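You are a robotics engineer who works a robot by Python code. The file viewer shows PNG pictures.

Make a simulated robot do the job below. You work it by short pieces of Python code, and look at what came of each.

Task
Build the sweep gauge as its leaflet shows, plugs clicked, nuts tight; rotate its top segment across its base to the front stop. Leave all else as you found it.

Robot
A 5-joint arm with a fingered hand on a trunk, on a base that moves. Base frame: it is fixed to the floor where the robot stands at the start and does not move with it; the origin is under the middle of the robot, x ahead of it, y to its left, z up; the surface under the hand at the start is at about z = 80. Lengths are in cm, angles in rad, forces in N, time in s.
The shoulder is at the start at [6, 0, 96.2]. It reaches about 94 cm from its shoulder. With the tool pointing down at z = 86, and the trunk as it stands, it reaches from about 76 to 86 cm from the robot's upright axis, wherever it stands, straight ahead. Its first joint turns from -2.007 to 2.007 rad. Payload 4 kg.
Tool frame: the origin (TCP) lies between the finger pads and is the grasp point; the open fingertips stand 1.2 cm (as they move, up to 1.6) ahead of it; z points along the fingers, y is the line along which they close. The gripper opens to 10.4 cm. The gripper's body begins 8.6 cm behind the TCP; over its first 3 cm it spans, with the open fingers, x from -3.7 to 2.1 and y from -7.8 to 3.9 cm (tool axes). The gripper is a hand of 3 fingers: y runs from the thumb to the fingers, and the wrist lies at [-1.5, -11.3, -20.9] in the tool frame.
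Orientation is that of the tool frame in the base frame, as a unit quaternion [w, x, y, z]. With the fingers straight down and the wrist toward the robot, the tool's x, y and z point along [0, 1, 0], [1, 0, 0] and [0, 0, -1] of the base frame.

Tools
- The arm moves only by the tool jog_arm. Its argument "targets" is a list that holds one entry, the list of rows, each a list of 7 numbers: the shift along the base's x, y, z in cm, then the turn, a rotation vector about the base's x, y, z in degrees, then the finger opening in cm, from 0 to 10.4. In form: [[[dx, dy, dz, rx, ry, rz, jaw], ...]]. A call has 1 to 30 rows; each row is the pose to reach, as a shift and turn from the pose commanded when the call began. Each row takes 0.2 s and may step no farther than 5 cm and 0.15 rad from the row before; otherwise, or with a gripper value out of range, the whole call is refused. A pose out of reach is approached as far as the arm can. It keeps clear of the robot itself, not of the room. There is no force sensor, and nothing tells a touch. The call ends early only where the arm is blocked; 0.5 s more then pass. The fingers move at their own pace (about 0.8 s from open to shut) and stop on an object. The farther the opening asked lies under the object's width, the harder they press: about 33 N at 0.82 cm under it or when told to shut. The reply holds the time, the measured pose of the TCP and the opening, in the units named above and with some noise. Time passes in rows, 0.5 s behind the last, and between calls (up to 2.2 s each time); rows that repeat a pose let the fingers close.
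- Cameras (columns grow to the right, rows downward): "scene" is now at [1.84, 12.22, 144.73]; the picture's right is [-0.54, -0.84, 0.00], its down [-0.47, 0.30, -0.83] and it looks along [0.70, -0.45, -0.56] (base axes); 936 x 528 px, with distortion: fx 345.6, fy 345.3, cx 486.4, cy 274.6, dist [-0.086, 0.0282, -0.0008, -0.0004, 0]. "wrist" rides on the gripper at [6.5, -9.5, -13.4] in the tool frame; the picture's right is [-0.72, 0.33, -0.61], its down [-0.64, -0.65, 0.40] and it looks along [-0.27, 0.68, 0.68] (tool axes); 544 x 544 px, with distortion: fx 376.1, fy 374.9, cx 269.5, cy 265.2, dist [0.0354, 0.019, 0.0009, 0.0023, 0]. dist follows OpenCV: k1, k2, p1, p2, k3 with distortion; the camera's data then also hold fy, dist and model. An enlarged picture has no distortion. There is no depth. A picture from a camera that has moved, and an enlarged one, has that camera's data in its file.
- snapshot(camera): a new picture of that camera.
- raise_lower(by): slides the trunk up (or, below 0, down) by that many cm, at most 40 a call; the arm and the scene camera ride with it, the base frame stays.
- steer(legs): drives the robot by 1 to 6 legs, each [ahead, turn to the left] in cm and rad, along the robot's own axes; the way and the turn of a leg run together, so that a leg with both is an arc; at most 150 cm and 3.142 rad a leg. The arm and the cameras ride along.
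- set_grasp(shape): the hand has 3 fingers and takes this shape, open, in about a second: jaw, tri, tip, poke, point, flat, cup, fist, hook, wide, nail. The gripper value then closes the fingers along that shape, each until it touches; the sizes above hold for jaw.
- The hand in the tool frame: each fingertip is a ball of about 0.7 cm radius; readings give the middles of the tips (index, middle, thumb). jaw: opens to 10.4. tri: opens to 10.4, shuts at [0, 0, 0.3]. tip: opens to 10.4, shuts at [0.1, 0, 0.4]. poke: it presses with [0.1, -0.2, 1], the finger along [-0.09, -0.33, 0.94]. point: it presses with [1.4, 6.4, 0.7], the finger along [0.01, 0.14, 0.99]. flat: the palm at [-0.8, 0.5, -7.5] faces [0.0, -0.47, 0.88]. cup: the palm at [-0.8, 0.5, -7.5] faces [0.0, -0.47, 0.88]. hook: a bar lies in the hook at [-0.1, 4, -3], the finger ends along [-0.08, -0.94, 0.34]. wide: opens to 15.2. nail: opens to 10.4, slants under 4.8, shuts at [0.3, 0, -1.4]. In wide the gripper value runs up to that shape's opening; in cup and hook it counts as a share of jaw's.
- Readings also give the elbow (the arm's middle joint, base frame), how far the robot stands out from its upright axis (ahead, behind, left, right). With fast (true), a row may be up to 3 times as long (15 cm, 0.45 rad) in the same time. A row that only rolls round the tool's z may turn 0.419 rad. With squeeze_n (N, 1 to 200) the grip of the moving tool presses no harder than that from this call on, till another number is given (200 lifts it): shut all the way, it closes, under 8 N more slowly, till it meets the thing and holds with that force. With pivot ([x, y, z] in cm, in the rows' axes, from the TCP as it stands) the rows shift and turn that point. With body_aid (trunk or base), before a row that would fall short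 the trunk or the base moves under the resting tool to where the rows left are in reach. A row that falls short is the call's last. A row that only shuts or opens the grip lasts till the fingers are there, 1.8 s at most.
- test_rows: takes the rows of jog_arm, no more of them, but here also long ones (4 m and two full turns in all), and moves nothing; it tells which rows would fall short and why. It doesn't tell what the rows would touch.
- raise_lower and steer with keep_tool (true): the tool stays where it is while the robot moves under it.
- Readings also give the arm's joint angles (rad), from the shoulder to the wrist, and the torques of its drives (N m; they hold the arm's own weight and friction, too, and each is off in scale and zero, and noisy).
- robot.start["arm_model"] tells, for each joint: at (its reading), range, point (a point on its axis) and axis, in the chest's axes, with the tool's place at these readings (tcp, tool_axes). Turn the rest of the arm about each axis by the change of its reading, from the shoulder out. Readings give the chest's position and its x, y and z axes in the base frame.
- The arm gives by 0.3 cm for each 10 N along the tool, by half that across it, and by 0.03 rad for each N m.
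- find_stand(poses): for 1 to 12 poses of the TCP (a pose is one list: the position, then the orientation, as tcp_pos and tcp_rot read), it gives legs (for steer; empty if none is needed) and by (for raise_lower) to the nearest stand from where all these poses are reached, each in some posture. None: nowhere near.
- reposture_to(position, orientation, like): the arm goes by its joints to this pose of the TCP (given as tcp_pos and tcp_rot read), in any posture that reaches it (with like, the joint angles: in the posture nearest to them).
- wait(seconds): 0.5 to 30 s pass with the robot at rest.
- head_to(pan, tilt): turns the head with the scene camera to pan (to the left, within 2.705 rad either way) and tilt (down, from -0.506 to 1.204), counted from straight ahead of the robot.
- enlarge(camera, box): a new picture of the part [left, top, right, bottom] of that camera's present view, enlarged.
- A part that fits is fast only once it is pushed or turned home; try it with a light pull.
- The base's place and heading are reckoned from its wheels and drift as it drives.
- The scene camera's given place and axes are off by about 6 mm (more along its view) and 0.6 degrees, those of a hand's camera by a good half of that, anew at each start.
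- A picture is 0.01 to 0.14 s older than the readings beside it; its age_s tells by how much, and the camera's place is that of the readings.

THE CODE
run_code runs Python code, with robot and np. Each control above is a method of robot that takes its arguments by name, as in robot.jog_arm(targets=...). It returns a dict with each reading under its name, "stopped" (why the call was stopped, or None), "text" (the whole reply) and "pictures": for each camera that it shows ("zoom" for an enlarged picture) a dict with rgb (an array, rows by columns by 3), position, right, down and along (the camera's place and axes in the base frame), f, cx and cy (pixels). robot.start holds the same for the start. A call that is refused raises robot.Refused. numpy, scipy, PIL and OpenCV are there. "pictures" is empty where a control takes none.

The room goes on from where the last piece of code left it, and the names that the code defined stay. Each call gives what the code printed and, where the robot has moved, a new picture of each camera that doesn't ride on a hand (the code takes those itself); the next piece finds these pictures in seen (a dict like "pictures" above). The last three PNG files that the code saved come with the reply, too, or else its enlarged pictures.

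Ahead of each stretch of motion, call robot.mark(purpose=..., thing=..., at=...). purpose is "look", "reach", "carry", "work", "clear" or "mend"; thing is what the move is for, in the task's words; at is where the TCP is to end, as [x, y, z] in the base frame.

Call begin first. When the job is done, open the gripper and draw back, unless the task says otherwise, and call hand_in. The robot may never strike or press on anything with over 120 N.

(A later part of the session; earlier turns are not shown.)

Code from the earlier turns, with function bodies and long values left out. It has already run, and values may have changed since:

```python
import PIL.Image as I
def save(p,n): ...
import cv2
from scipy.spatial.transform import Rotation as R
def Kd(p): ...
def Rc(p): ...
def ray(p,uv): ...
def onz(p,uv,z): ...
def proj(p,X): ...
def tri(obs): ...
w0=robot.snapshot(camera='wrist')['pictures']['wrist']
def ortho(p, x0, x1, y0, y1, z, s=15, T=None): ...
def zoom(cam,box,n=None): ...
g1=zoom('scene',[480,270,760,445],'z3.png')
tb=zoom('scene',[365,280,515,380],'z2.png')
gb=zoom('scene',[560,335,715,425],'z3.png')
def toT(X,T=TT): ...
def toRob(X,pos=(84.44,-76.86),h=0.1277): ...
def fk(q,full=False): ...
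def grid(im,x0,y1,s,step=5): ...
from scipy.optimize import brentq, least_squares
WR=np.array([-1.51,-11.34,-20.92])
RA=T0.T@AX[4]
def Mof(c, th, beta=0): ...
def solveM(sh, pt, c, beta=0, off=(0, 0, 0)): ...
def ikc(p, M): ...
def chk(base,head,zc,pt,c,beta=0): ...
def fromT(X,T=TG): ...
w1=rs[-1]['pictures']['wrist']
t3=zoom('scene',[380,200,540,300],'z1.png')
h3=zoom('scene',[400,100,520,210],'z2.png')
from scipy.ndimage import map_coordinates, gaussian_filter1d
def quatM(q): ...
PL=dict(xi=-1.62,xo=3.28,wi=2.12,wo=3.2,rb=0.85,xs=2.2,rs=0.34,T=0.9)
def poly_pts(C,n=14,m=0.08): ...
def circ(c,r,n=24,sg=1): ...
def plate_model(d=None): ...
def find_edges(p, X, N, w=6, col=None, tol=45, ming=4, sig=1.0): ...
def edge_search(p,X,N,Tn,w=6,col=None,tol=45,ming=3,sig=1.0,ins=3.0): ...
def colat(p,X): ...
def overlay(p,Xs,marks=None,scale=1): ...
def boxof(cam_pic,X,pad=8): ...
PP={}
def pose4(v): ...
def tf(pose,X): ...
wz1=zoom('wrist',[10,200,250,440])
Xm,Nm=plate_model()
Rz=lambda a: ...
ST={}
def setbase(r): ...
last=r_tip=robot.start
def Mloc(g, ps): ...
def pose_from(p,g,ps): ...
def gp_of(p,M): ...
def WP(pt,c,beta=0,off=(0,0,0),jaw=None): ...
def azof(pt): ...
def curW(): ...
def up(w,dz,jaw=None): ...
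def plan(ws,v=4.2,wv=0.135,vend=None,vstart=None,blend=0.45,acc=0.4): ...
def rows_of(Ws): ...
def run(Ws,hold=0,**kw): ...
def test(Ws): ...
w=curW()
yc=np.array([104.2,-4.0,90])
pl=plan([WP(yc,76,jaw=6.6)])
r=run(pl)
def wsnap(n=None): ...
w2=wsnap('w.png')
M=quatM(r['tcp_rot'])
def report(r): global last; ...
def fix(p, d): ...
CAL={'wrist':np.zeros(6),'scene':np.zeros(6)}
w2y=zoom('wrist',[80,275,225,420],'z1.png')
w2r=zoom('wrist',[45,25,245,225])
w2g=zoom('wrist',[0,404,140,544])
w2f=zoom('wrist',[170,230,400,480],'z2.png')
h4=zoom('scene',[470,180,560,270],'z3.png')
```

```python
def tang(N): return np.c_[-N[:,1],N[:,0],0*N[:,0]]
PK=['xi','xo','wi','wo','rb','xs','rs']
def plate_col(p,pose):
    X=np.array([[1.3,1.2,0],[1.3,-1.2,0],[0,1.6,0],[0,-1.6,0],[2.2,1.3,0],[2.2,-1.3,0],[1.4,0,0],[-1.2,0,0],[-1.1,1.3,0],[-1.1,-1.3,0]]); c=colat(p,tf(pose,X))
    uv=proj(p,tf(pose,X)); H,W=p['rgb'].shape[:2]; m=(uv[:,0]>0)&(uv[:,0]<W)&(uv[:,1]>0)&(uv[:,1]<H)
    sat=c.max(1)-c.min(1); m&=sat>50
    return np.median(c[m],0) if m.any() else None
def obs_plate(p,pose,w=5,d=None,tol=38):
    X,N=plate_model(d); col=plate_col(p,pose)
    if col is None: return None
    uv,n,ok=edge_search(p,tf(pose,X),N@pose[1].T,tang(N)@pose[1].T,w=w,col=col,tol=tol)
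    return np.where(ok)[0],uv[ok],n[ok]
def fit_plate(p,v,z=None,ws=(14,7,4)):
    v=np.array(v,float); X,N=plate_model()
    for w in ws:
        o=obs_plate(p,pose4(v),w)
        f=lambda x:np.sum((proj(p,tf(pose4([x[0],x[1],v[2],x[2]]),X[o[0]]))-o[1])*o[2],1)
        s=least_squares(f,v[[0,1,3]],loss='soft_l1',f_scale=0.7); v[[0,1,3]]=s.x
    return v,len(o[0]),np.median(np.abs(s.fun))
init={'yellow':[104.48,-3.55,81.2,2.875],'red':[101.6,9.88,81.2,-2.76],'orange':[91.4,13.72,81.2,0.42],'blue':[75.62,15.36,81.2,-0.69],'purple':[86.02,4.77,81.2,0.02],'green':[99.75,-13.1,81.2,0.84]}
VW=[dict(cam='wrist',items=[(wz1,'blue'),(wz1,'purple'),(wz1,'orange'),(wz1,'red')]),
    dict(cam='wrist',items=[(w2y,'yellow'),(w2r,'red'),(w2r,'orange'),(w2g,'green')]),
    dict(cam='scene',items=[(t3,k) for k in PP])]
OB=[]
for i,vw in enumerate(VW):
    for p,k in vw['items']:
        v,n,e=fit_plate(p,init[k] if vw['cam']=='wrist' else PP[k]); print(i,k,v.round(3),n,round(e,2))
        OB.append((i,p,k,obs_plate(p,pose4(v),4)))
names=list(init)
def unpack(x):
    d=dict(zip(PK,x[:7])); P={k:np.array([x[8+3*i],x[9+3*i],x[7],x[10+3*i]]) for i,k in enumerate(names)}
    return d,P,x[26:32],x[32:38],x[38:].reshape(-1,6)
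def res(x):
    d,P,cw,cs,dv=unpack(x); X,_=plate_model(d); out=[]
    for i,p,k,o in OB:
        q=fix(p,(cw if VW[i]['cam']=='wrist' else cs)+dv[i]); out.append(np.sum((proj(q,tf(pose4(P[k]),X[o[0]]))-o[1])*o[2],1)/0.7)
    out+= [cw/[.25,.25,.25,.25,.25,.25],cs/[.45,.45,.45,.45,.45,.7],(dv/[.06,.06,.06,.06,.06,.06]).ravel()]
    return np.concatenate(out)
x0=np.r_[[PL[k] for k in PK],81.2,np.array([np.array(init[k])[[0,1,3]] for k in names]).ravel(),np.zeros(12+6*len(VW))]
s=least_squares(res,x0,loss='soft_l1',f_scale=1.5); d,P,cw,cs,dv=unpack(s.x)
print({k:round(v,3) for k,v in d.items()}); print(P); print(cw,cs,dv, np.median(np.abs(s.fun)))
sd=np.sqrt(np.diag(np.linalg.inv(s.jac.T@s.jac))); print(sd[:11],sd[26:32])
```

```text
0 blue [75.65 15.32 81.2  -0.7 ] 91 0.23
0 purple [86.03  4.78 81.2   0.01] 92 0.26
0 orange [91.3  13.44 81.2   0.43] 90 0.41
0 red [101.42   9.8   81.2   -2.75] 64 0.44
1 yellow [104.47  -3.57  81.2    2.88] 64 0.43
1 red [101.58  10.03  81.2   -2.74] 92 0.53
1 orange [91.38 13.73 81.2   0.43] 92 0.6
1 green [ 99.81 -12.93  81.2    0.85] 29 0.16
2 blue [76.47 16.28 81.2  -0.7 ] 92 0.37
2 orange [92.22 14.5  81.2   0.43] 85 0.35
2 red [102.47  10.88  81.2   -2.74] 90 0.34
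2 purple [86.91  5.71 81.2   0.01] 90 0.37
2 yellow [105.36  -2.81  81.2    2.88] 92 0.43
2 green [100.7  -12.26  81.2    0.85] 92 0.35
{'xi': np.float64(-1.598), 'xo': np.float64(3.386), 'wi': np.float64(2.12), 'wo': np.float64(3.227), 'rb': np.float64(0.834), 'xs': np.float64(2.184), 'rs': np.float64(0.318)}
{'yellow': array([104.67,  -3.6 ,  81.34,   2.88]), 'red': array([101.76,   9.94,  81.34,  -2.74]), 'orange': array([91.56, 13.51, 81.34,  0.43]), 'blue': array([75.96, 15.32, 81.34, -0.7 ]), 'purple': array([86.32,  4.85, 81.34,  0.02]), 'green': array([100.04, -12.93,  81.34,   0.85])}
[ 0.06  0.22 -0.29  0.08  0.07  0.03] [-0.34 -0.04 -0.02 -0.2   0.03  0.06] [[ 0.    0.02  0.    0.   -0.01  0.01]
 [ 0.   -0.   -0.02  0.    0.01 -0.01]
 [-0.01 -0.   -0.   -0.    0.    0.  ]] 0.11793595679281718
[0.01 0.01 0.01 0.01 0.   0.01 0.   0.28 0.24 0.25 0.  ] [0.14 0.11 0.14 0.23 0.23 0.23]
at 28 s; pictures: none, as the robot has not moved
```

```python
PL.update({k:float(v) for k,v in d.items()}); PW=P; CAL['wrist']=cw; CAL['scene']=cs
MP=np.array([6.53,-9.58,-13.34]); MR=np.array([[-0.7193,0.3266,-0.6131],[-0.641,-0.6525,0.4042],[-0.2681,0.6838,0.6786]]).T; u_,_,v_=np.linalg.svd(MR); MR=u_@v_
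def toolpose(p):
    M=Rc(p)@MR.T; return np.array(p['position'])-M@MP,M
def ballring(p,c,r=0.7,n=40):
    v=c-np.array(p['position']); v/=np.linalg.norm(v); a=np.cross(v,[0,0,1.]); a/=np.linalg.norm(a); b=np.cross(v,a)
    t=np.linspace(0,2*np.pi,n,endpoint=False); return c+r*(np.cos(t)[:,None]*a+np.sin(t)[:,None]*b)
tp=toolpose(w2); print(tp[0])
tips=tf(tp,last['fingertips'])
za=zoom('wrist',[240,225,330,315]); zb=zoom('wrist',[170,385,260,475])
ims=[overlay(fix(z,cw),[ballring(z,t) for t in tips]) for z in (za,zb)]
I.fromarray(np.hstack(ims)).save('o1.png')
I.fromarray(overlay(fix(h4,cs),[ballring(h4,t) for t in tips]+[np.array([w2['position']])])).save('o2.png')
```

```text
[104.18  -4.29  90.15]
at 28 s; pictures: o1.png, o2.png
```

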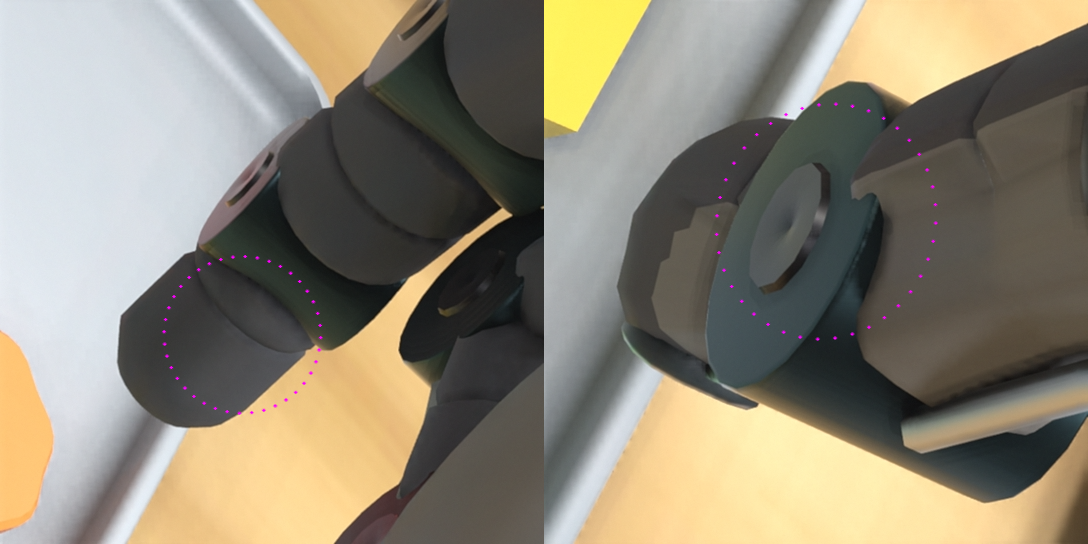

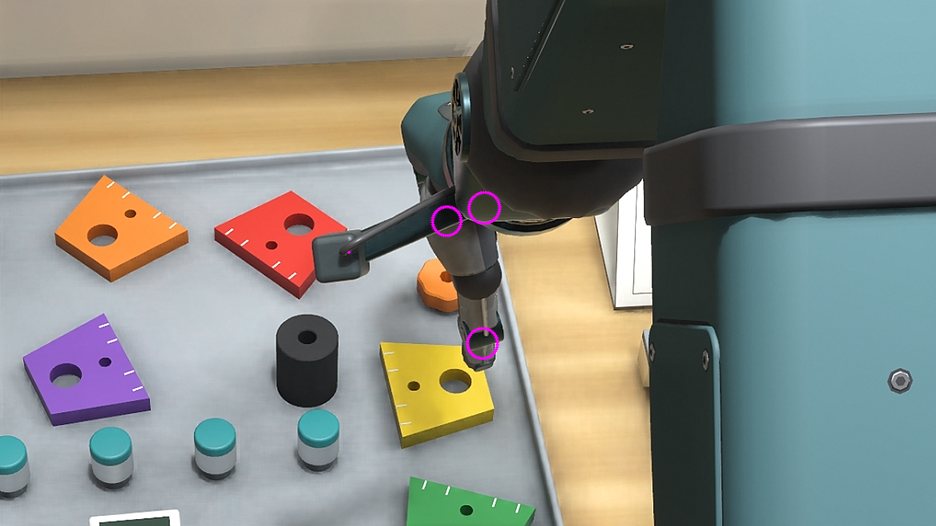

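```python
def crop(p,box,s):
    q=dict(p); x0,y0,x1,y1=box
    q['rgb']=cv2.resize(np.asarray(p['rgb'])[y0:y1,x0:x1].astype('uint8'),None,fx=s,fy=s,interpolation=cv2.INTER_CUBIC)
    q['f']=p['f']*s; q['fy']=p.get('fy',p['f'])*s; q['cx']=(p['cx']-x0+0.5)*s-0.5; q['cy']=(p['cy']-y0+0.5)*s-0.5; return q
t1=tf(toolpose(w1),[[0.06, 5.7, 0.28],[-0.04, -5.9, 0.2]]); t0=tf(toolpose(w0),[[0.68, 5.85, 0.3], [-1.04, 5.91, 0.43], [-0.04, -5.9, 0.2]])
ims=[]
for p,T_,bx in((w1,t1,(245,205,335,295)),(w1,t1,(140,430,230,520)),(w0,t0,(245,205,335,295)),(w0,t0,(140,430,230,520))):
    q=crop(fix(p,cw),bx,5); ims.append(overlay(q,[ballring(q,t) for t in T_]))
I.fromarray(np.vstack([np.hstack(ims[:2]),np.hstack(ims[2:])])).save('o1.png')
q=crop(fix(h3,cs),(330,150,600,500),2); I.fromarray(overlay(q,[ballring(q,t) for t in t1])).save('o2.png')
```

```text
at 28 s; pictures: o1.png, o2.png
```

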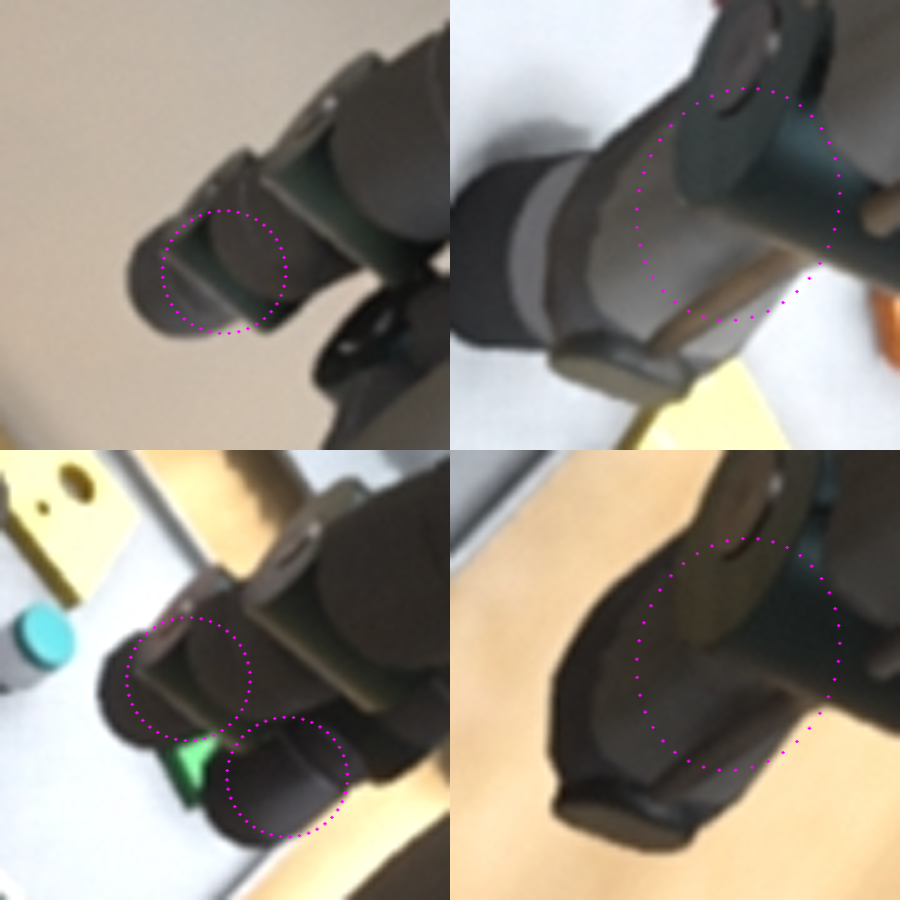

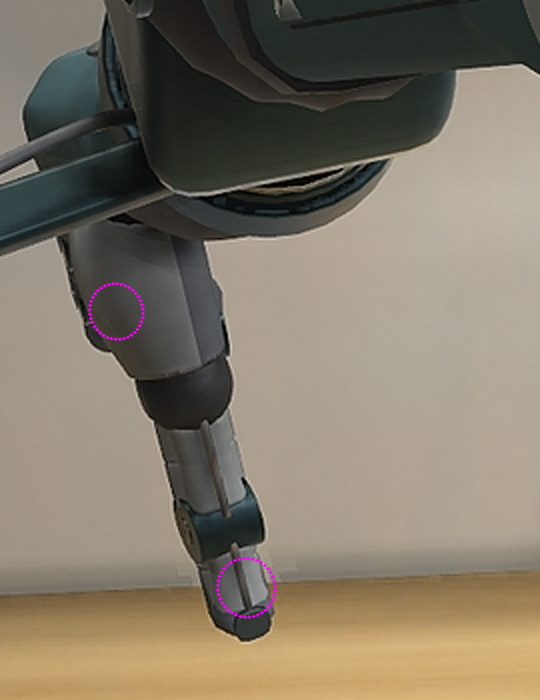

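```python
def cw_(p): return fix(p,CAL['wrist'])
def cs_(p): return fix(p,CAL['scene'])
def height_at(p,uv,xy):
    v=ray(p,[uv])[0]; o=np.array(p['position']); t=np.dot(np.array(xy[:2])-o[:2],v[:2])/np.dot(v[:2],v[:2]); return (o+t*v)[2]
q=cw_(w2y)
for top,bot in(([66,370],[40,376]),([358,491],[328,498]),([303,58],[281,74])):
    X=onz(q,[top],81.34)[0]; print('T',81.34-height_at(q,bot,X))
Y=pose4(PW['yellow']); g=tf(Y,[[1.0,0,0]])[0]
nut=onz(cw_(w2f),[[158,139]],81.7)[0]; print('nut',nut,'in plate frame',(nut-Y[0])@Y[1])
cy=np.degrees(PW['yellow'][3])-90; print(g,cy,azof(g))
robot.mark(purpose='reach',thing='yellow scale plate',at=[g[0],g[1],81.8])
wg=WP([g[0],g[1],82.35],cy,jaw=6.3)
r=run(plan([up(wg,2.5),wg],vend=0.4))
w3=wsnap('w.png'); w3y=zoom('wrist',[130,230,370,470],'z1.png')
print(toolpose(w3)[0])
```

```text
T 0.9512399451774343
T 0.9683763688818772
T 0.8475046682069376
nut [107.4    2.88  81.7 ] in plate frame [-0.99 -6.96  0.36]
[103.7   -3.35  81.34] 75.22356715861258 71.82351471255805
t 29.3 tcp [103.97  -3.41  82.4 ] err [ 0.27 -0.06  0.05] rot err deg [ 0.08 -0.16  0.06] grip 6.32 tips [[-0.02, 3.72, 0.35], [-0.92, -0.42, -4.77], [-0.02, -3.91, 0.29]] tq [-0.39, -27.39, -0.14, -2.66, -0.02, -0.68, 0.01] stopped None
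[103.74  -3.27  82.42]
at 29 s; pictures: scene, w.png, z1.png
```

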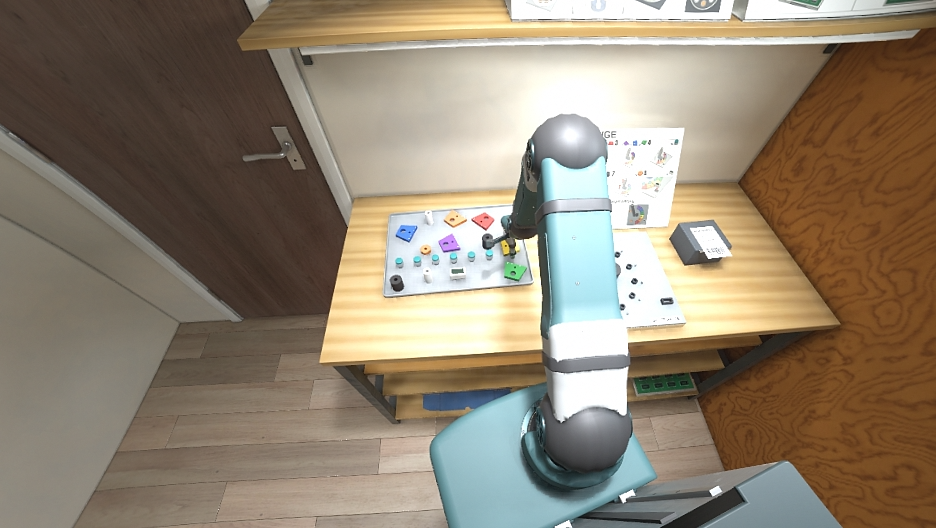

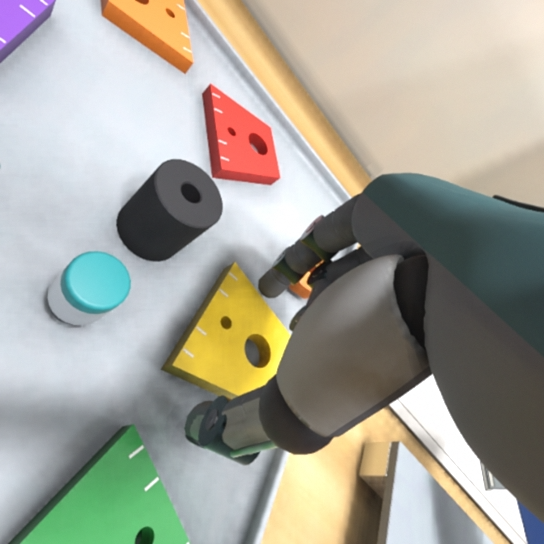

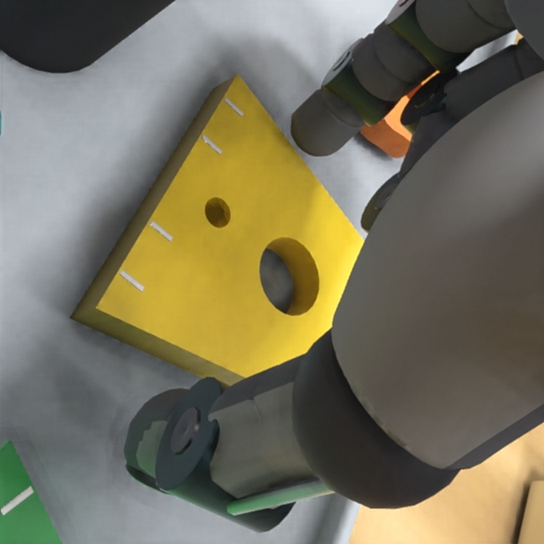

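```python
w3r=zoom('wrist',[90,0,290,200]); w3g=zoom('wrist',[20,374,190,544])
VW.append(dict(cam='wrist',items=[(w3y,'yellow'),(w3r,'red'),(w3r,'orange'),(w3g,'green')]))
for p,k in VW[-1]['items']:
    v,n,e=fit_plate(cw_(p),PW[k]); print(k,(v-PW[k]).round(3),n,round(e,2)); OB.append((len(VW)-1,p,k,obs_plate(cw_(p),pose4(v),4)))
s=least_squares(res,np.r_[s.x,np.zeros(6)],loss='soft_l1',f_scale=1.5); d,P,cw,cs,dv=unpack(s.x)
print({k:round(float(v),3) for k,v in d.items()}); print(P); print(cw,cs,dv, np.median(np.abs(s.fun)))
PL.update({k:float(v) for k,v in d.items()}); PW=P; CAL['wrist']=cw; CAL['scene']=cs; PL['T']=0.95
def stepz(dz,**kw):
    w=curW(); r=run([up(w,dz/2),up(w,dz)],**kw); p=wsnap(); print('   cam-tool',toolpose(p)[0]-ST['p'],'q',r['joint angles']); return p
p=stepz(-0.45)
p=stepz(-0.25)
w4y=zoom('wrist',[130,230,370,470],'z1.png')
```

```text
yellow [-0.01  0.24  0.    0.  ] 48 0.09
red [-0.01  0.25  0.   -0.  ] 90 0.13
orange [-0.02  0.26  0.   -0.  ] 43 0.1
green [-0.01  0.23  0.    0.  ] 23 0.18
{'xi': -1.598, 'xo': 3.385, 'wi': 2.12, 'wo': 3.227, 'rb': 0.835, 'xs': 2.188, 'rs': 0.319}
{'yellow': array([104.73,  -3.51,  81.34,   2.88]), 'red': array([101.81,  10.03,  81.34,  -2.74]), 'orange': array([91.61, 13.59, 81.34,  0.44]), 'blue': array([76.  , 15.37, 81.34, -0.69]), 'purple': array([86.37,  4.91, 81.34,  0.02]), 'green': array([100.12, -12.86,  81.34,   0.85])}
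[ 0.11  0.2  -0.34  0.14  0.1   0.07] [-0.33 -0.08 -0.09 -0.08 -0.01  0.12] [[ 0.02  0.02  0.    0.   -0.03  0.03]
 [-0.   -0.01 -0.02  0.02 -0.04  0.03]
 [-0.01 -0.   -0.   -0.   -0.    0.  ]
 [-0.01 -0.    0.   -0.02  0.13 -0.07]] 0.1326391088641428
t 30.0 tcp [103.91  -3.32  81.81] err [ 0.21  0.03 -0.09] rot err deg [ 0.08 -0.16  0.06] grip 6.33 tips [[-0.02, 3.72, 0.35], [-0.92, -0.42, -4.77], [-0.02, -3.91, 0.29]] tq [-0.41, -27.08, -0.16, -2.82, -0.03, -0.69, 0.03] stopped None
   cam-tool [ 0.15  0.1  -0.11] q [0.279, 0.881, 0.0, 1.85, 0.0, -0.239, -0.106]
t 30.8 tcp [103.84  -3.27  81.62] err [ 0.14  0.08 -0.03] rot err deg [ 0.08 -0.16  0.06] grip 6.33 tips [[-0.02, 3.72, 0.35], [-0.92, -0.42, -4.77], [-0.02, -3.91, 0.29]] tq [-0.42, -26.47, -0.18, -2.77, -0.06, -0.68, 0.01] stopped None
   cam-tool [ 0.27 -0.03 -0.04] q [0.279, 0.887, 0.0, 1.848, 0.0, -0.243, -0.106]
at 31 s; pictures: scene, z1.png
```

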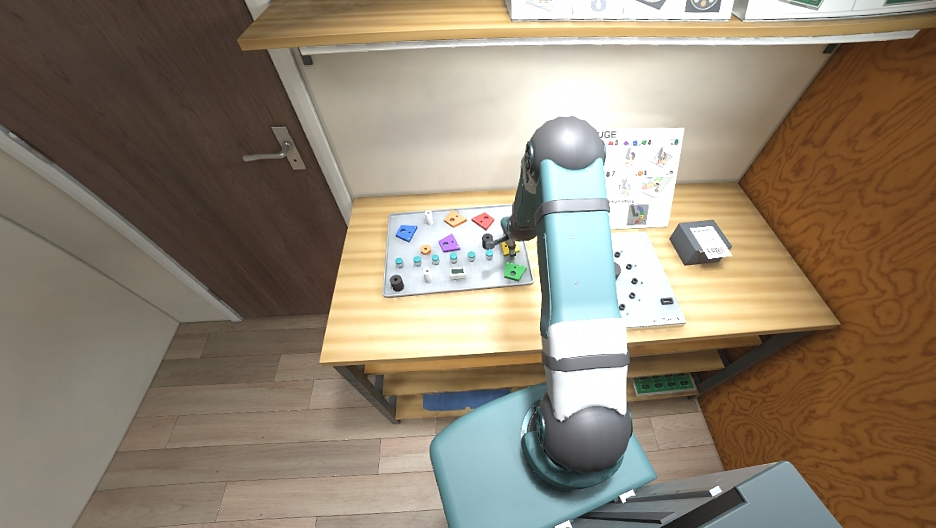

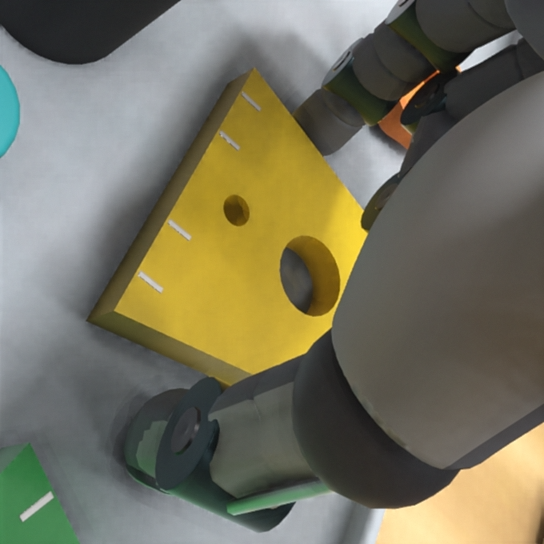

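```python
def fit6(obs,pose0,prior=(3,3,3,1,1,1)):
    # obs: list of (pic, model pts, uv, n); returns pose fitted in the pictures' frame
    def mk(x): return pose0[0]+x[3:],R.from_rotvec(np.radians(x[:3])).as_matrix()@pose0[1]
    def f(x):
        P_=mk(x); return np.concatenate([np.sum((proj(p,tf(P_,X))-uv)*n,1)/0.6 for p,X,uv,n in obs]+[x/np.array(prior)])
    s=least_squares(f,np.zeros(6),loss='soft_l1',f_scale=1.5); sd=np.sqrt(np.diag(np.linalg.inv(s.jac.T@s.jac)))
    return mk(s.x),np.median(np.abs(s.fun))*0.6,sd
def plate6(p,pose,ws=(16,8,4,3),prior=(10,10,10,2,2,2),tol=45):
    X,N=plate_model()
    for w in ws:
        o=obs_plate(p,pose,w,tol=tol); pose,e,sd=fit6([(p,X[o[0]],o[1],o[2])],pose,prior)
    return pose,e,sd,o
def rel(a,b): return a[1].T@(b[0]-a[0]),a[1].T@b[1]
def mul(a,b): return a[0]+a[1]@b[0],a[1]@b[1]
def inv(a): return -a[1].T@a[0],a[1].T
def eul(M): return np.degrees(R.from_matrix(M).as_euler('xyz'))
def tool_vs_plate(z,k):
    pose,e,sd,o=plate6(cw_(z),pose4(PW[k]),prior=(.3,.3,.3,2,2,2)); t=rel(pose,toolpose(z)); print('tool in plate',t[0].round(3),eul(t[1]),'e',round(e,2),len(o[0]),sd[3:].round(3)); return t
tool_vs_plate(w3y,'yellow'); tool_vs_plate(w4y,'yellow')
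p=stepz(-0.2)
w5y=zoom('wrist',[130,230,370,470],'z1.png'); tool_vs_plate(w5y,'yellow')
```

```text
tool in plate [0.95 0.15 1.04] [179.73   3.67  -0.06] e 0.04 54 [0.02 0.01 0.03]
tool in plate [ 0.98 -0.01  0.32] [179.67   3.71  -0.47] e 0.05 51 [0.02 0.01 0.03]
t 31.4 tcp [103.83  -3.24  81.57] err [0.13 0.11 0.12] rot err deg [ 0.08 -0.16  0.06] grip 6.33 tips [[-0.02, 3.72, 0.35], [-0.92, -0.42, -4.77], [0.0, -3.98, 0.31]] tq [-0.57, -22.5, -0.15, -1.78, -0.03, -0.27, -0.01] stopped None
   cam-tool [0.1  0.08 0.19] q [0.278, 0.888, 0.0, 1.845, 0.0, -0.243, -0.106]
tool in plate [ 0.99 -0.03  0.27] [179.65   3.7   -0.48] e 0.06 50 [0.02 0.01 0.03]
at 31 s; pictures: scene, z1.png
```

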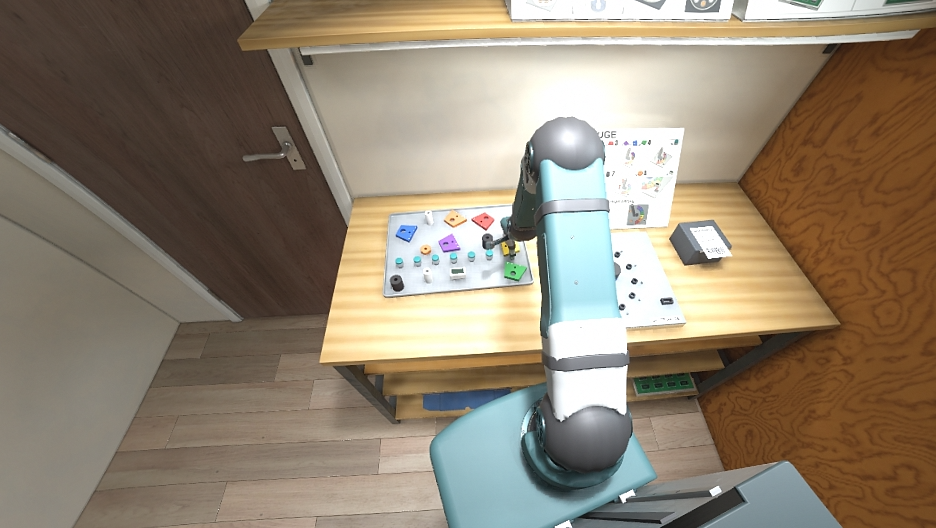

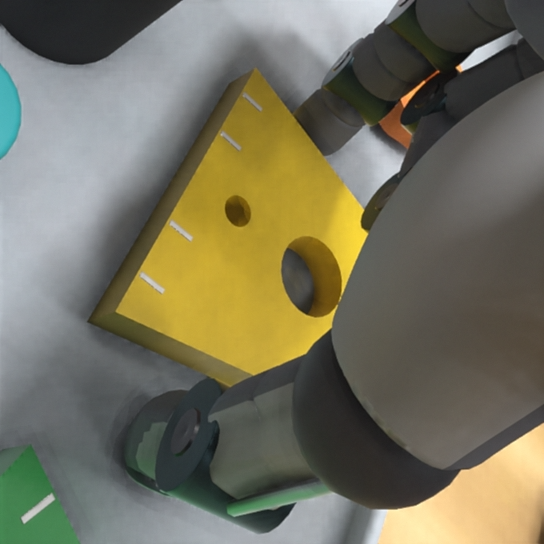

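```python
g4=zoom('scene',[595,225,705,335],'z1.png')
print(g4['rgb'].shape)
```

```text
(526, 936, 3)
at 31 s; pictures: z1.png
```

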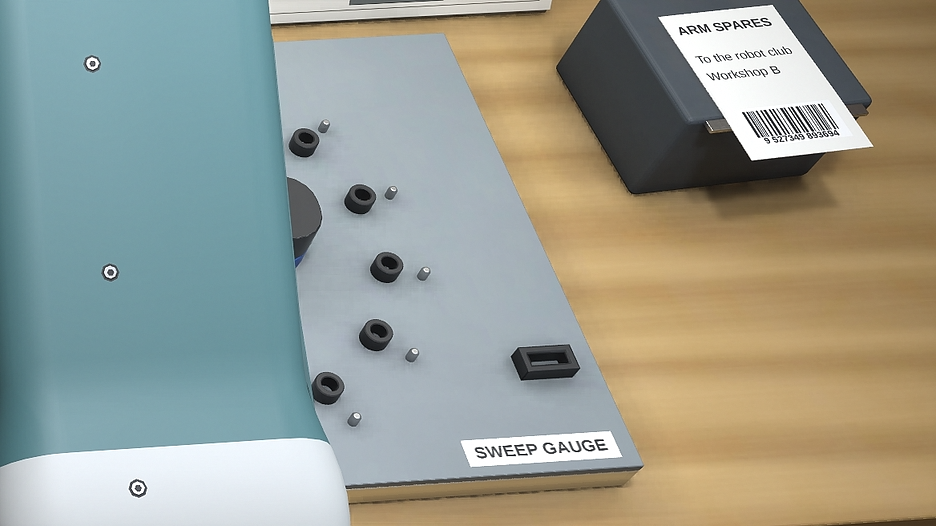

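```python
def moved(p,T):
    q=dict(p); q['position']=T[0]+T[1]@np.array(p['position']); q['right'],q['down'],q['along']=(T[1]@Rc(p)).T; return q
def register(p,ks,init):
    obs=[];X,N=plate_model(); q=cs_(p)
    A=[];B=[]
    for k in ks:
        a,b=onz(q,init[k],81.34); v,n,e=fit_plate(q,[*a,np.arctan2(b[1]-a[1],b[0]-a[0])],ws=(6,3)); o=obs_plate(q,pose4(v),3)
        obs.append((q,tf(pose4(PW[k]),X[o[0]]),o[1],o[2])); A.append(v[:3]);B.append(PW[k][:3])
    T,e,sd=fit6(obs,(np.mean(A,0)-np.mean(B,0),np.eye(3)),(.05,.05,5,10,10,.3)); print(T[0],eul(T[1]),e); return inv(T)
T1=register(tb,['orange','red','purple','yellow','green'],dict(orange=([275,101],[307,77]),red=([491,77],[461,101]),purple=([223,257],[269,240]),yellow=([666,235],[619,244]),green=([671,425],[683,383])))
gb_=moved(cs_(gb),T1); g1_=moved(cs_(g1),T1); g4_=cs_(g4)
for nm,a,b in [('green',[383,33],[362,193]),('yellow',[443,134],[388,262]),('orange',[449,244],[377,329]),('red',[393,338],[330,382]),('pin y',[499,143],[426,270]),('pin o',[511,275],[414,352]),('pin r',[445,392],[357,416]),('corner',[902,441],[643,467])]:
    print(nm,tri([(gb_,a),(g4_,b)]))
```

```text
[-0.25 -0.19 -0.1 ] [-0.01 -0.03  0.27] 0.05369913494507897
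green (array([130.68, -25.02,  83.6 ]), [np.float64(0.03477731078670783), np.float64(0.03477731078672648)])
yellow (array([128.47, -29.99,  84.26]), [np.float64(0.01049547852174244), np.float64(0.010495478521756191)])
orange (array([124.85, -33.56,  84.48]), [np.float64(0.006520430512346103), np.float64(0.006520430512337338)])
red (array([120.94, -35.  ,  83.53]), [np.float64(0.01408755265556128), np.float64(0.014087552655543316)])
pin y (array([131.22, -30.77,  82.84]), [np.float64(0.006302816392864543), np.float64(0.006302816392861331)])
pin o (array([126.67, -35.19,  83.3 ]), [np.float64(0.0261601254966878), np.float64(0.026160125496668792)])
pin r (array([121.4 , -37.16,  82.91]), [np.float64(0.007278338003071778), np.float64(0.0072783380030632975)])
corner (array([134.41, -45.72,  82.  ]), [np.float64(0.018500962275021165), np.float64(0.018500962275031924)])
at 31 s; pictures: none, as the robot has not moved
```

```python
A=onz(g4_,[[444,34],[643,467]],82.4); gyaw=np.degrees(np.arctan2(*(A[0]-A[1])[[1,0]]))-90; print('gauge yaw',gyaw)
S=onz(g4_,[[306,137],[362,193],[388,262],[377,329],[330,382]],83.3); print(S,np.linalg.norm(np.diff(S,axis=0),axis=1))
ya=gyaw-12.5; tgt=S[2]+1.0*np.array([np.cos(np.radians(ya)),np.sin(np.radians(ya)),0])
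wt=WP(tgt+[0,0,-0.2],ya-90,off=(0,0,0.55)); Mt=pose_from(wt[:3],wt[3],wt[4]); tht=solveM(ST['sh'],tgt,ya-90,0,(0,0,0.55))[2]; print('theta at seat',tht,wt)
robot.mark(purpose='work',thing='yellow scale plate',at=[103.7,-3.35,81.7])
w=up(curW(),0.27); wc=w.copy(); wc[5]=0
r=run([w,wc],hold=1,squeeze_n=5)
z=zoom('wrist',[130,230,370,470],'z1.png'); t=tool_vs_plate(z,'yellow')
```

```text
gauge yaw -19.63160483521625
[[130.46 -19.89  83.3 ]
 [130.94 -24.84  83.3 ]
 [129.19 -29.59  83.3 ]
 [125.69 -33.12  83.3 ]
 [121.11 -34.91  83.3 ]] [4.97 5.07 4.96 4.92]
theta at seat 22.344432322729553 [130.21 -30.24  83.61  -2.31   2.54    nan]
t 33.1 tcp [103.82  -3.23  81.66] err [ 0.12  0.12 -0.06] rot err deg [ 0.08 -0.16  0.06] grip 4.97 tips [[-0.03, 3.12, 0.37], [-0.95, -0.39, -5.24], [-0.08, -3.45, 0.27]] tq [-0.13, -27.44, -0.16, -2.49, 0.0, -0.65, 0.0] stopped None
tool in plate [1.16 0.24 1.  ] [169.39  -3.32   2.02] e 0.56 37 [0.04 0.03 0.06]
at 33 s; pictures: scene, z1.png
```

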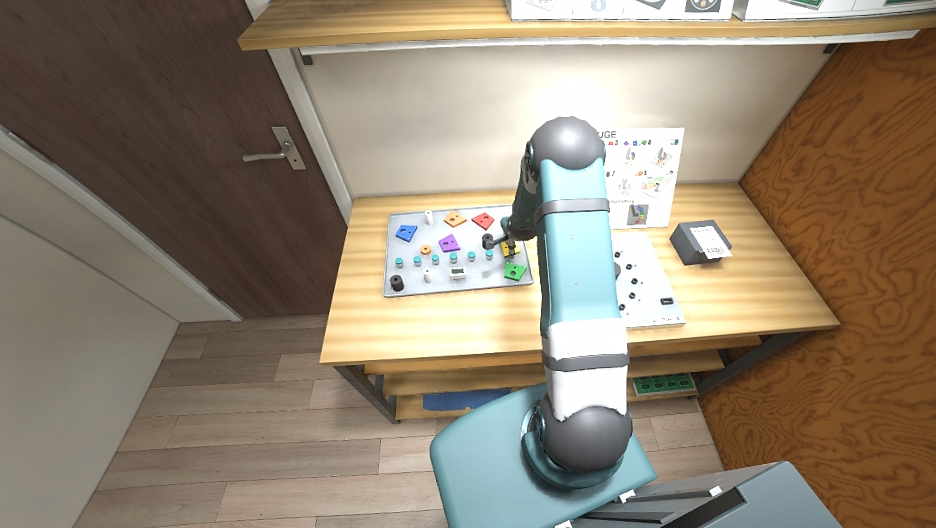

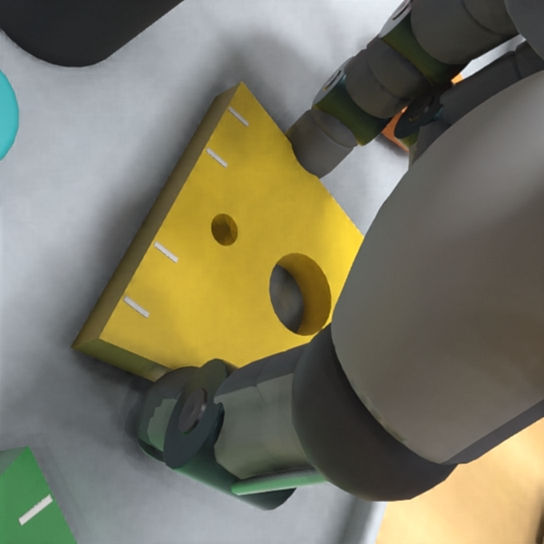

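```python
def PC(n):
    d=PL; return dict(oR=(d['xo'],-d['wo'],0),oL=(d['xo'],d['wo'],0),iR=(d['xi'],-d['wi'],0),iL=(d['xi'],d['wi'],0),big=(0,0,0),small=(d['xs'],0,0),oRb=(d['xo'],-d['wo'],-d['T']),oLb=(d['xo'],d['wo'],-d['T']),iRb=(d['xi'],-d['wi'],-d['T']),iLb=(d['xi'],d['wi'],-d['T']))[n]
def pnp(p,pose0,pts,prior=(20,20,20,3,3,3)):
    X=np.array([PC(k) if isinstance(k,str) else k for k in pts]); uv=np.array(list(pts.values()),float)
    return fit6([(p,np.vstack([X,X]),np.vstack([uv,uv]),np.vstack([[[1,0]]*len(X),[[0,1]]*len(X)]))],pose0,prior)[0]
def show_plate(p,pose,o=None,n='o1.png',scale=1.5):
    X,_=plate_model(); I.fromarray(overlay(p,[tf(pose,X)],None if o is None else o[1],scale)).save(n)
q=cw_(z); p0=pnp(q,pose4(PW['yellow']),dict(oR=[242,82],oL=[100,340],small=[224,229],big=[300,293],oLb=[72,346]))
pose,e,sd,o=plate6(q,p0,ws=(5,3,3)); print(pose[0],eul(pose[1]),e,sd,len(o[0])); t=rel(pose,toolpose(z)); print(t[0],eul(t[1]))
show_plate(q,pose,o)
```

```text
[104.63  -3.9   81.23] [  0.21  -0.03 166.59] 0.05237960679007642 [0.23 0.27 0.1  0.02 0.02 0.03] 48
[ 0.95 -0.49  0.37] [179.65   3.68  -1.31]
at 33 s; pictures: o1.png
```

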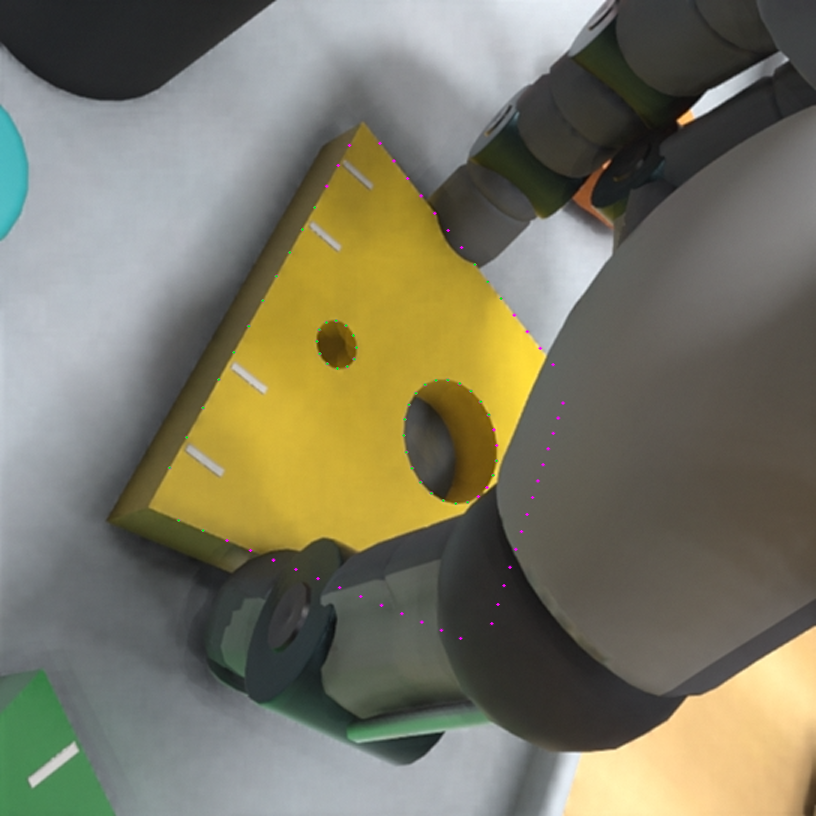

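```python
OFF=np.array([0,0,0.5])
def c_for_theta(pt,th,flip=False,off=OFF):
    a=azof(pt)+(180 if flip else 0)
    return brentq(lambda c:solveM(ST['sh'],pt,c,0,off)[2]-th,a-47,a+47)
def cur_c(): y=ST['M'][:,1]; return np.degrees(np.arctan2(y[1],y[0]))
def swivel(c1,shift=(0,0,0),n=8,**kw):
    p0=ST['p']+ST['M']@OFF; c0=cur_c(); c0+=360*round((c1-c0)/360)
    ws=[WP(p0+np.array(shift)*t,c0+(c1-c0)*t,off=OFF) for t in np.linspace(0,1,n+1)[1:]]
    return plan(ws,blend=0,**kw)
tht=solveM(ST['sh'],tgt,ya-90-1.3,0,OFF)[2]
p0=ST['p']+ST['M']@OFF; c1=c_for_theta(p0,tht+0.5); print(tht,cur_c(),c1)
pl=swivel(c1,shift=(-0.3,-0.3,0),wv=0.10); test(pl)
r=run(pl)
def held(pose_prev_in_tool,box=(130,215,370,455),n='o1.png',ws=(16,8,4,3),level=False):
    z=zoom('wrist',box); q=cw_(z); tp=toolpose(z); p0=mul(tp,pose_prev_in_tool)
    if level:
        piv=tf(tp,[OFF])[0]; loc=p0[1].T@(piv-p0[0]); M=Rz(np.radians(eul(p0[1])[2])); p0=(piv-M@loc,M)
    pose,e,sd,o=plate6(q,p0,ws=ws); t=rel(pose,tp)
    print('plate',pose[0],eul(pose[1]),'e %.2f n %d'%(e,len(o[0])),'tool in plate',t[0],eul(t[1]),'pivot in plate',tf(t,[OFF])[0])
    if n: show_plate(q,pose,o,n)
    return inv(t),pose,z
H0=inv(t)
H1,pose,z=held(H0,level=True)
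```

```text
20.866654368205083 75.22310741673498 98.42020679003912
7 rows: every row is in reach
fingertips at the last pose, as now bent (base frame): [[103.1, -0.6, 81.3], [102.4, -4.2, 86.9], [104.0, -7.1, 81.4]]
t 34.9 tcp [103.34  -3.7   81.72] err [ 0.09 -0.02  0.03] rot err deg [-0.05 -0.08 -0.03] grip 4.96 tips [[-0.03, 3.12, 0.37], [-0.9, -0.36, -5.72], [-0.08, -3.45, 0.27]] tq [-0.93, -26.29, 0.0, -2.13, -0.05, -0.63, -0.03] stopped None
plate [102.96  -5.71  82.27] [  -5.74  -32.05 -172.09] e 0.37 n 14 tool in plate [-0.89 -2.05 -0.34] [-169.99   52.93    8.31] pivot in plate [-1.29 -2.02 -0.64]
at 35 s; pictures: scene, o1.png
```

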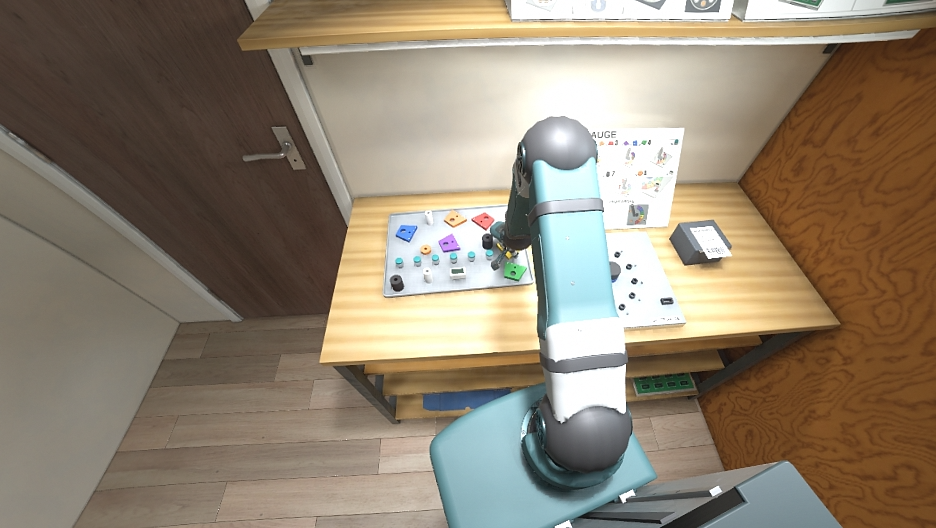

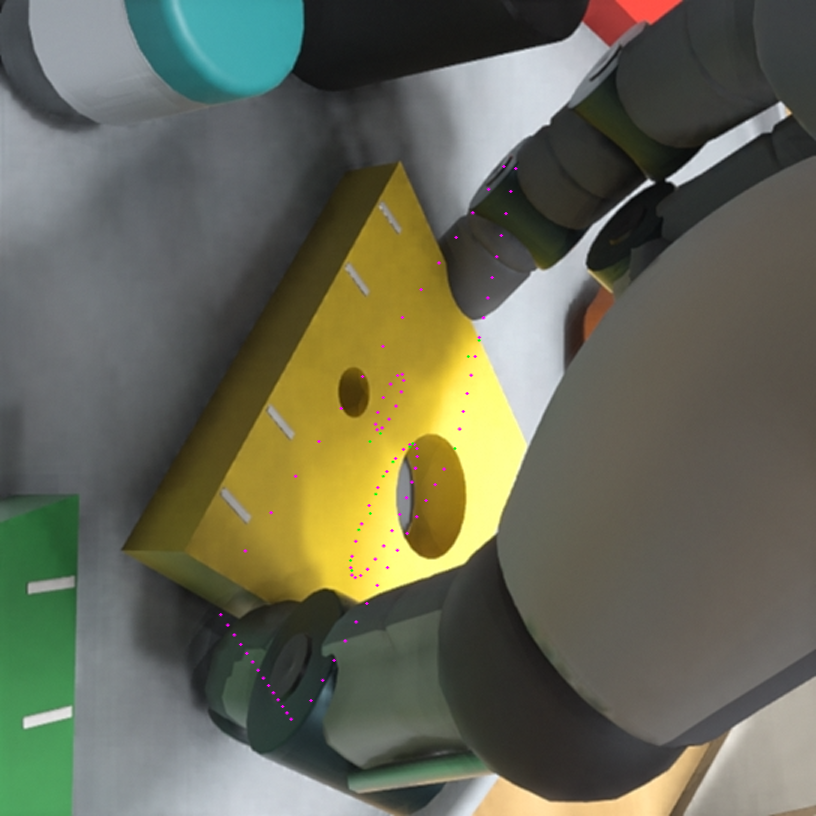

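```python
def hue_sat(c):
    c=np.asarray(c,float); a=c[...,0]-0.5*(c[...,1]+c[...,2]); b=0.866*(c[...,1]-c[...,2]); return np.degrees(np.arctan2(b,a)),(c.max(-1)-c.min(-1))/(c.max(-1)+1e-6)
def edge_search(p,X,N,Tn,w=6,test=None,ming=2.5,sig=1.0,ins=3.0,outtest=None):
    img=np.asarray(p['rgb']).astype('f4'); H,W=img.shape[:2]
    uv=proj(p,X); t=proj(p,X+0.01*Tn)-uv; t/=np.linalg.norm(t,axis=1)[:,None]; n=np.c_[t[:,1],-t[:,0]]
    n*=np.sign(np.sum(n*(proj(p,X+0.01*N)-uv),1))[:,None]
    s=np.arange(-w-ins-2,w+ins+2.01,0.25); prof=0
    for k in(-1.5,0,1.5):
        Q=uv[:,None,:]+s[None,:,None]*n[:,None,:]+k*t[:,None,:]
        prof=prof+np.stack([map_coordinates(img[...,c],[Q[...,1],Q[...,0]],order=1,mode='nearest') for c in range(3)],-1)/3
    g=np.linalg.norm(gaussian_filter1d(prof,sig*4,axis=1,order=1),axis=2)*4
    out=uv.copy(); ok=np.zeros(len(uv),bool); k3=int(ins*4)
    for i in range(len(uv)):
        if not(3<uv[i,0]<W-4 and 3<uv[i,1]<H-4): continue
        gi=g[i]; js=[j for j in range(k3+4,len(s)-k3-4) if gi[j]>=gi[j-1] and gi[j]>gi[j+1] and gi[j]>ming]
        if test is not None: js=[j for j in js if test(prof[i,j-k3],prof[i,j+k3])]
        if not js: continue
        j=max(js,key=lambda j:np.sqrt(gi[j])*np.exp(-0.5*(s[j]/(0.6*w))**2))
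        dd=0.5*(gi[j-1]-gi[j+1])/(gi[j-1]-2*gi[j]+gi[j+1]); out[i]=uv[i]+(s[j]+dd*0.25)*n[i]; ok[i]=True
    return out,n,ok
def plate_model(d=None,bottom=False):
    d=d or PL
    A=[poly_pts([(d['xi'],-d['wi'],0),(d['xo'],-d['wo'],0),(d['xo'],d['wo'],0),(d['xi'],d['wi'],0)],20,0.05),circ((0,0,0),d['rb'],32,-1),circ((d['xs'],0,0),d['rs'],14,-1)]
    return np.vstack([a[0] for a in A]),np.vstack([a[1] for a in A])
def obs_plate(p,pose,w=5,d=None,tol=None):
    X,N=plate_model(d); col=plate_col(p,pose)
    if col is None: return None
    h0,s0_=hue_sat(col)
    def test(ci,co):
        h,s=hue_sat(ci); ho,so=hue_sat(co)
        if abs((h-h0+180)%360-180)>14 or s<0.55*s0_ or ci.max()<0.55*col.max(): return False
        if so<0.3 and co.max()<75: return False   # a dark finger hides the edge
        if co.min()>170 and ci.max()<co.min(): return True
        return True
    uv,n,ok=edge_search(p,tf(pose,X),N@pose[1].T,tang(N)@pose[1].T,w=w,test=test)
    return np.where(ok)[0],uv[ok],n[ok]
q=cw_(z); tp=toolpose(z); p0=(pose[0],Rz(np.radians(190))); p0=(np.array([104.4,-3.9,81.3]),Rz(np.radians(190)))
p0=pnp(q,p0,{k:np.array(v)/1.5 for k,v in dict(oR=(400,162),oL=(187,551),small=(354,392),big=(432,496),oLb=(123,549)).items()})
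H1,pose,z=held(rel(tp,p0),ws=(5,3,3))
```

```text
plate [104.52  -3.89  81.27] [   0.27    0.15 -170.99] e 0.05 n 73 tool in plate [ 1.1  -0.5   0.42] [179.8   21.18  -0.78] pivot in plate [ 0.92 -0.5  -0.04]
at 35 s; pictures: o1.png
```

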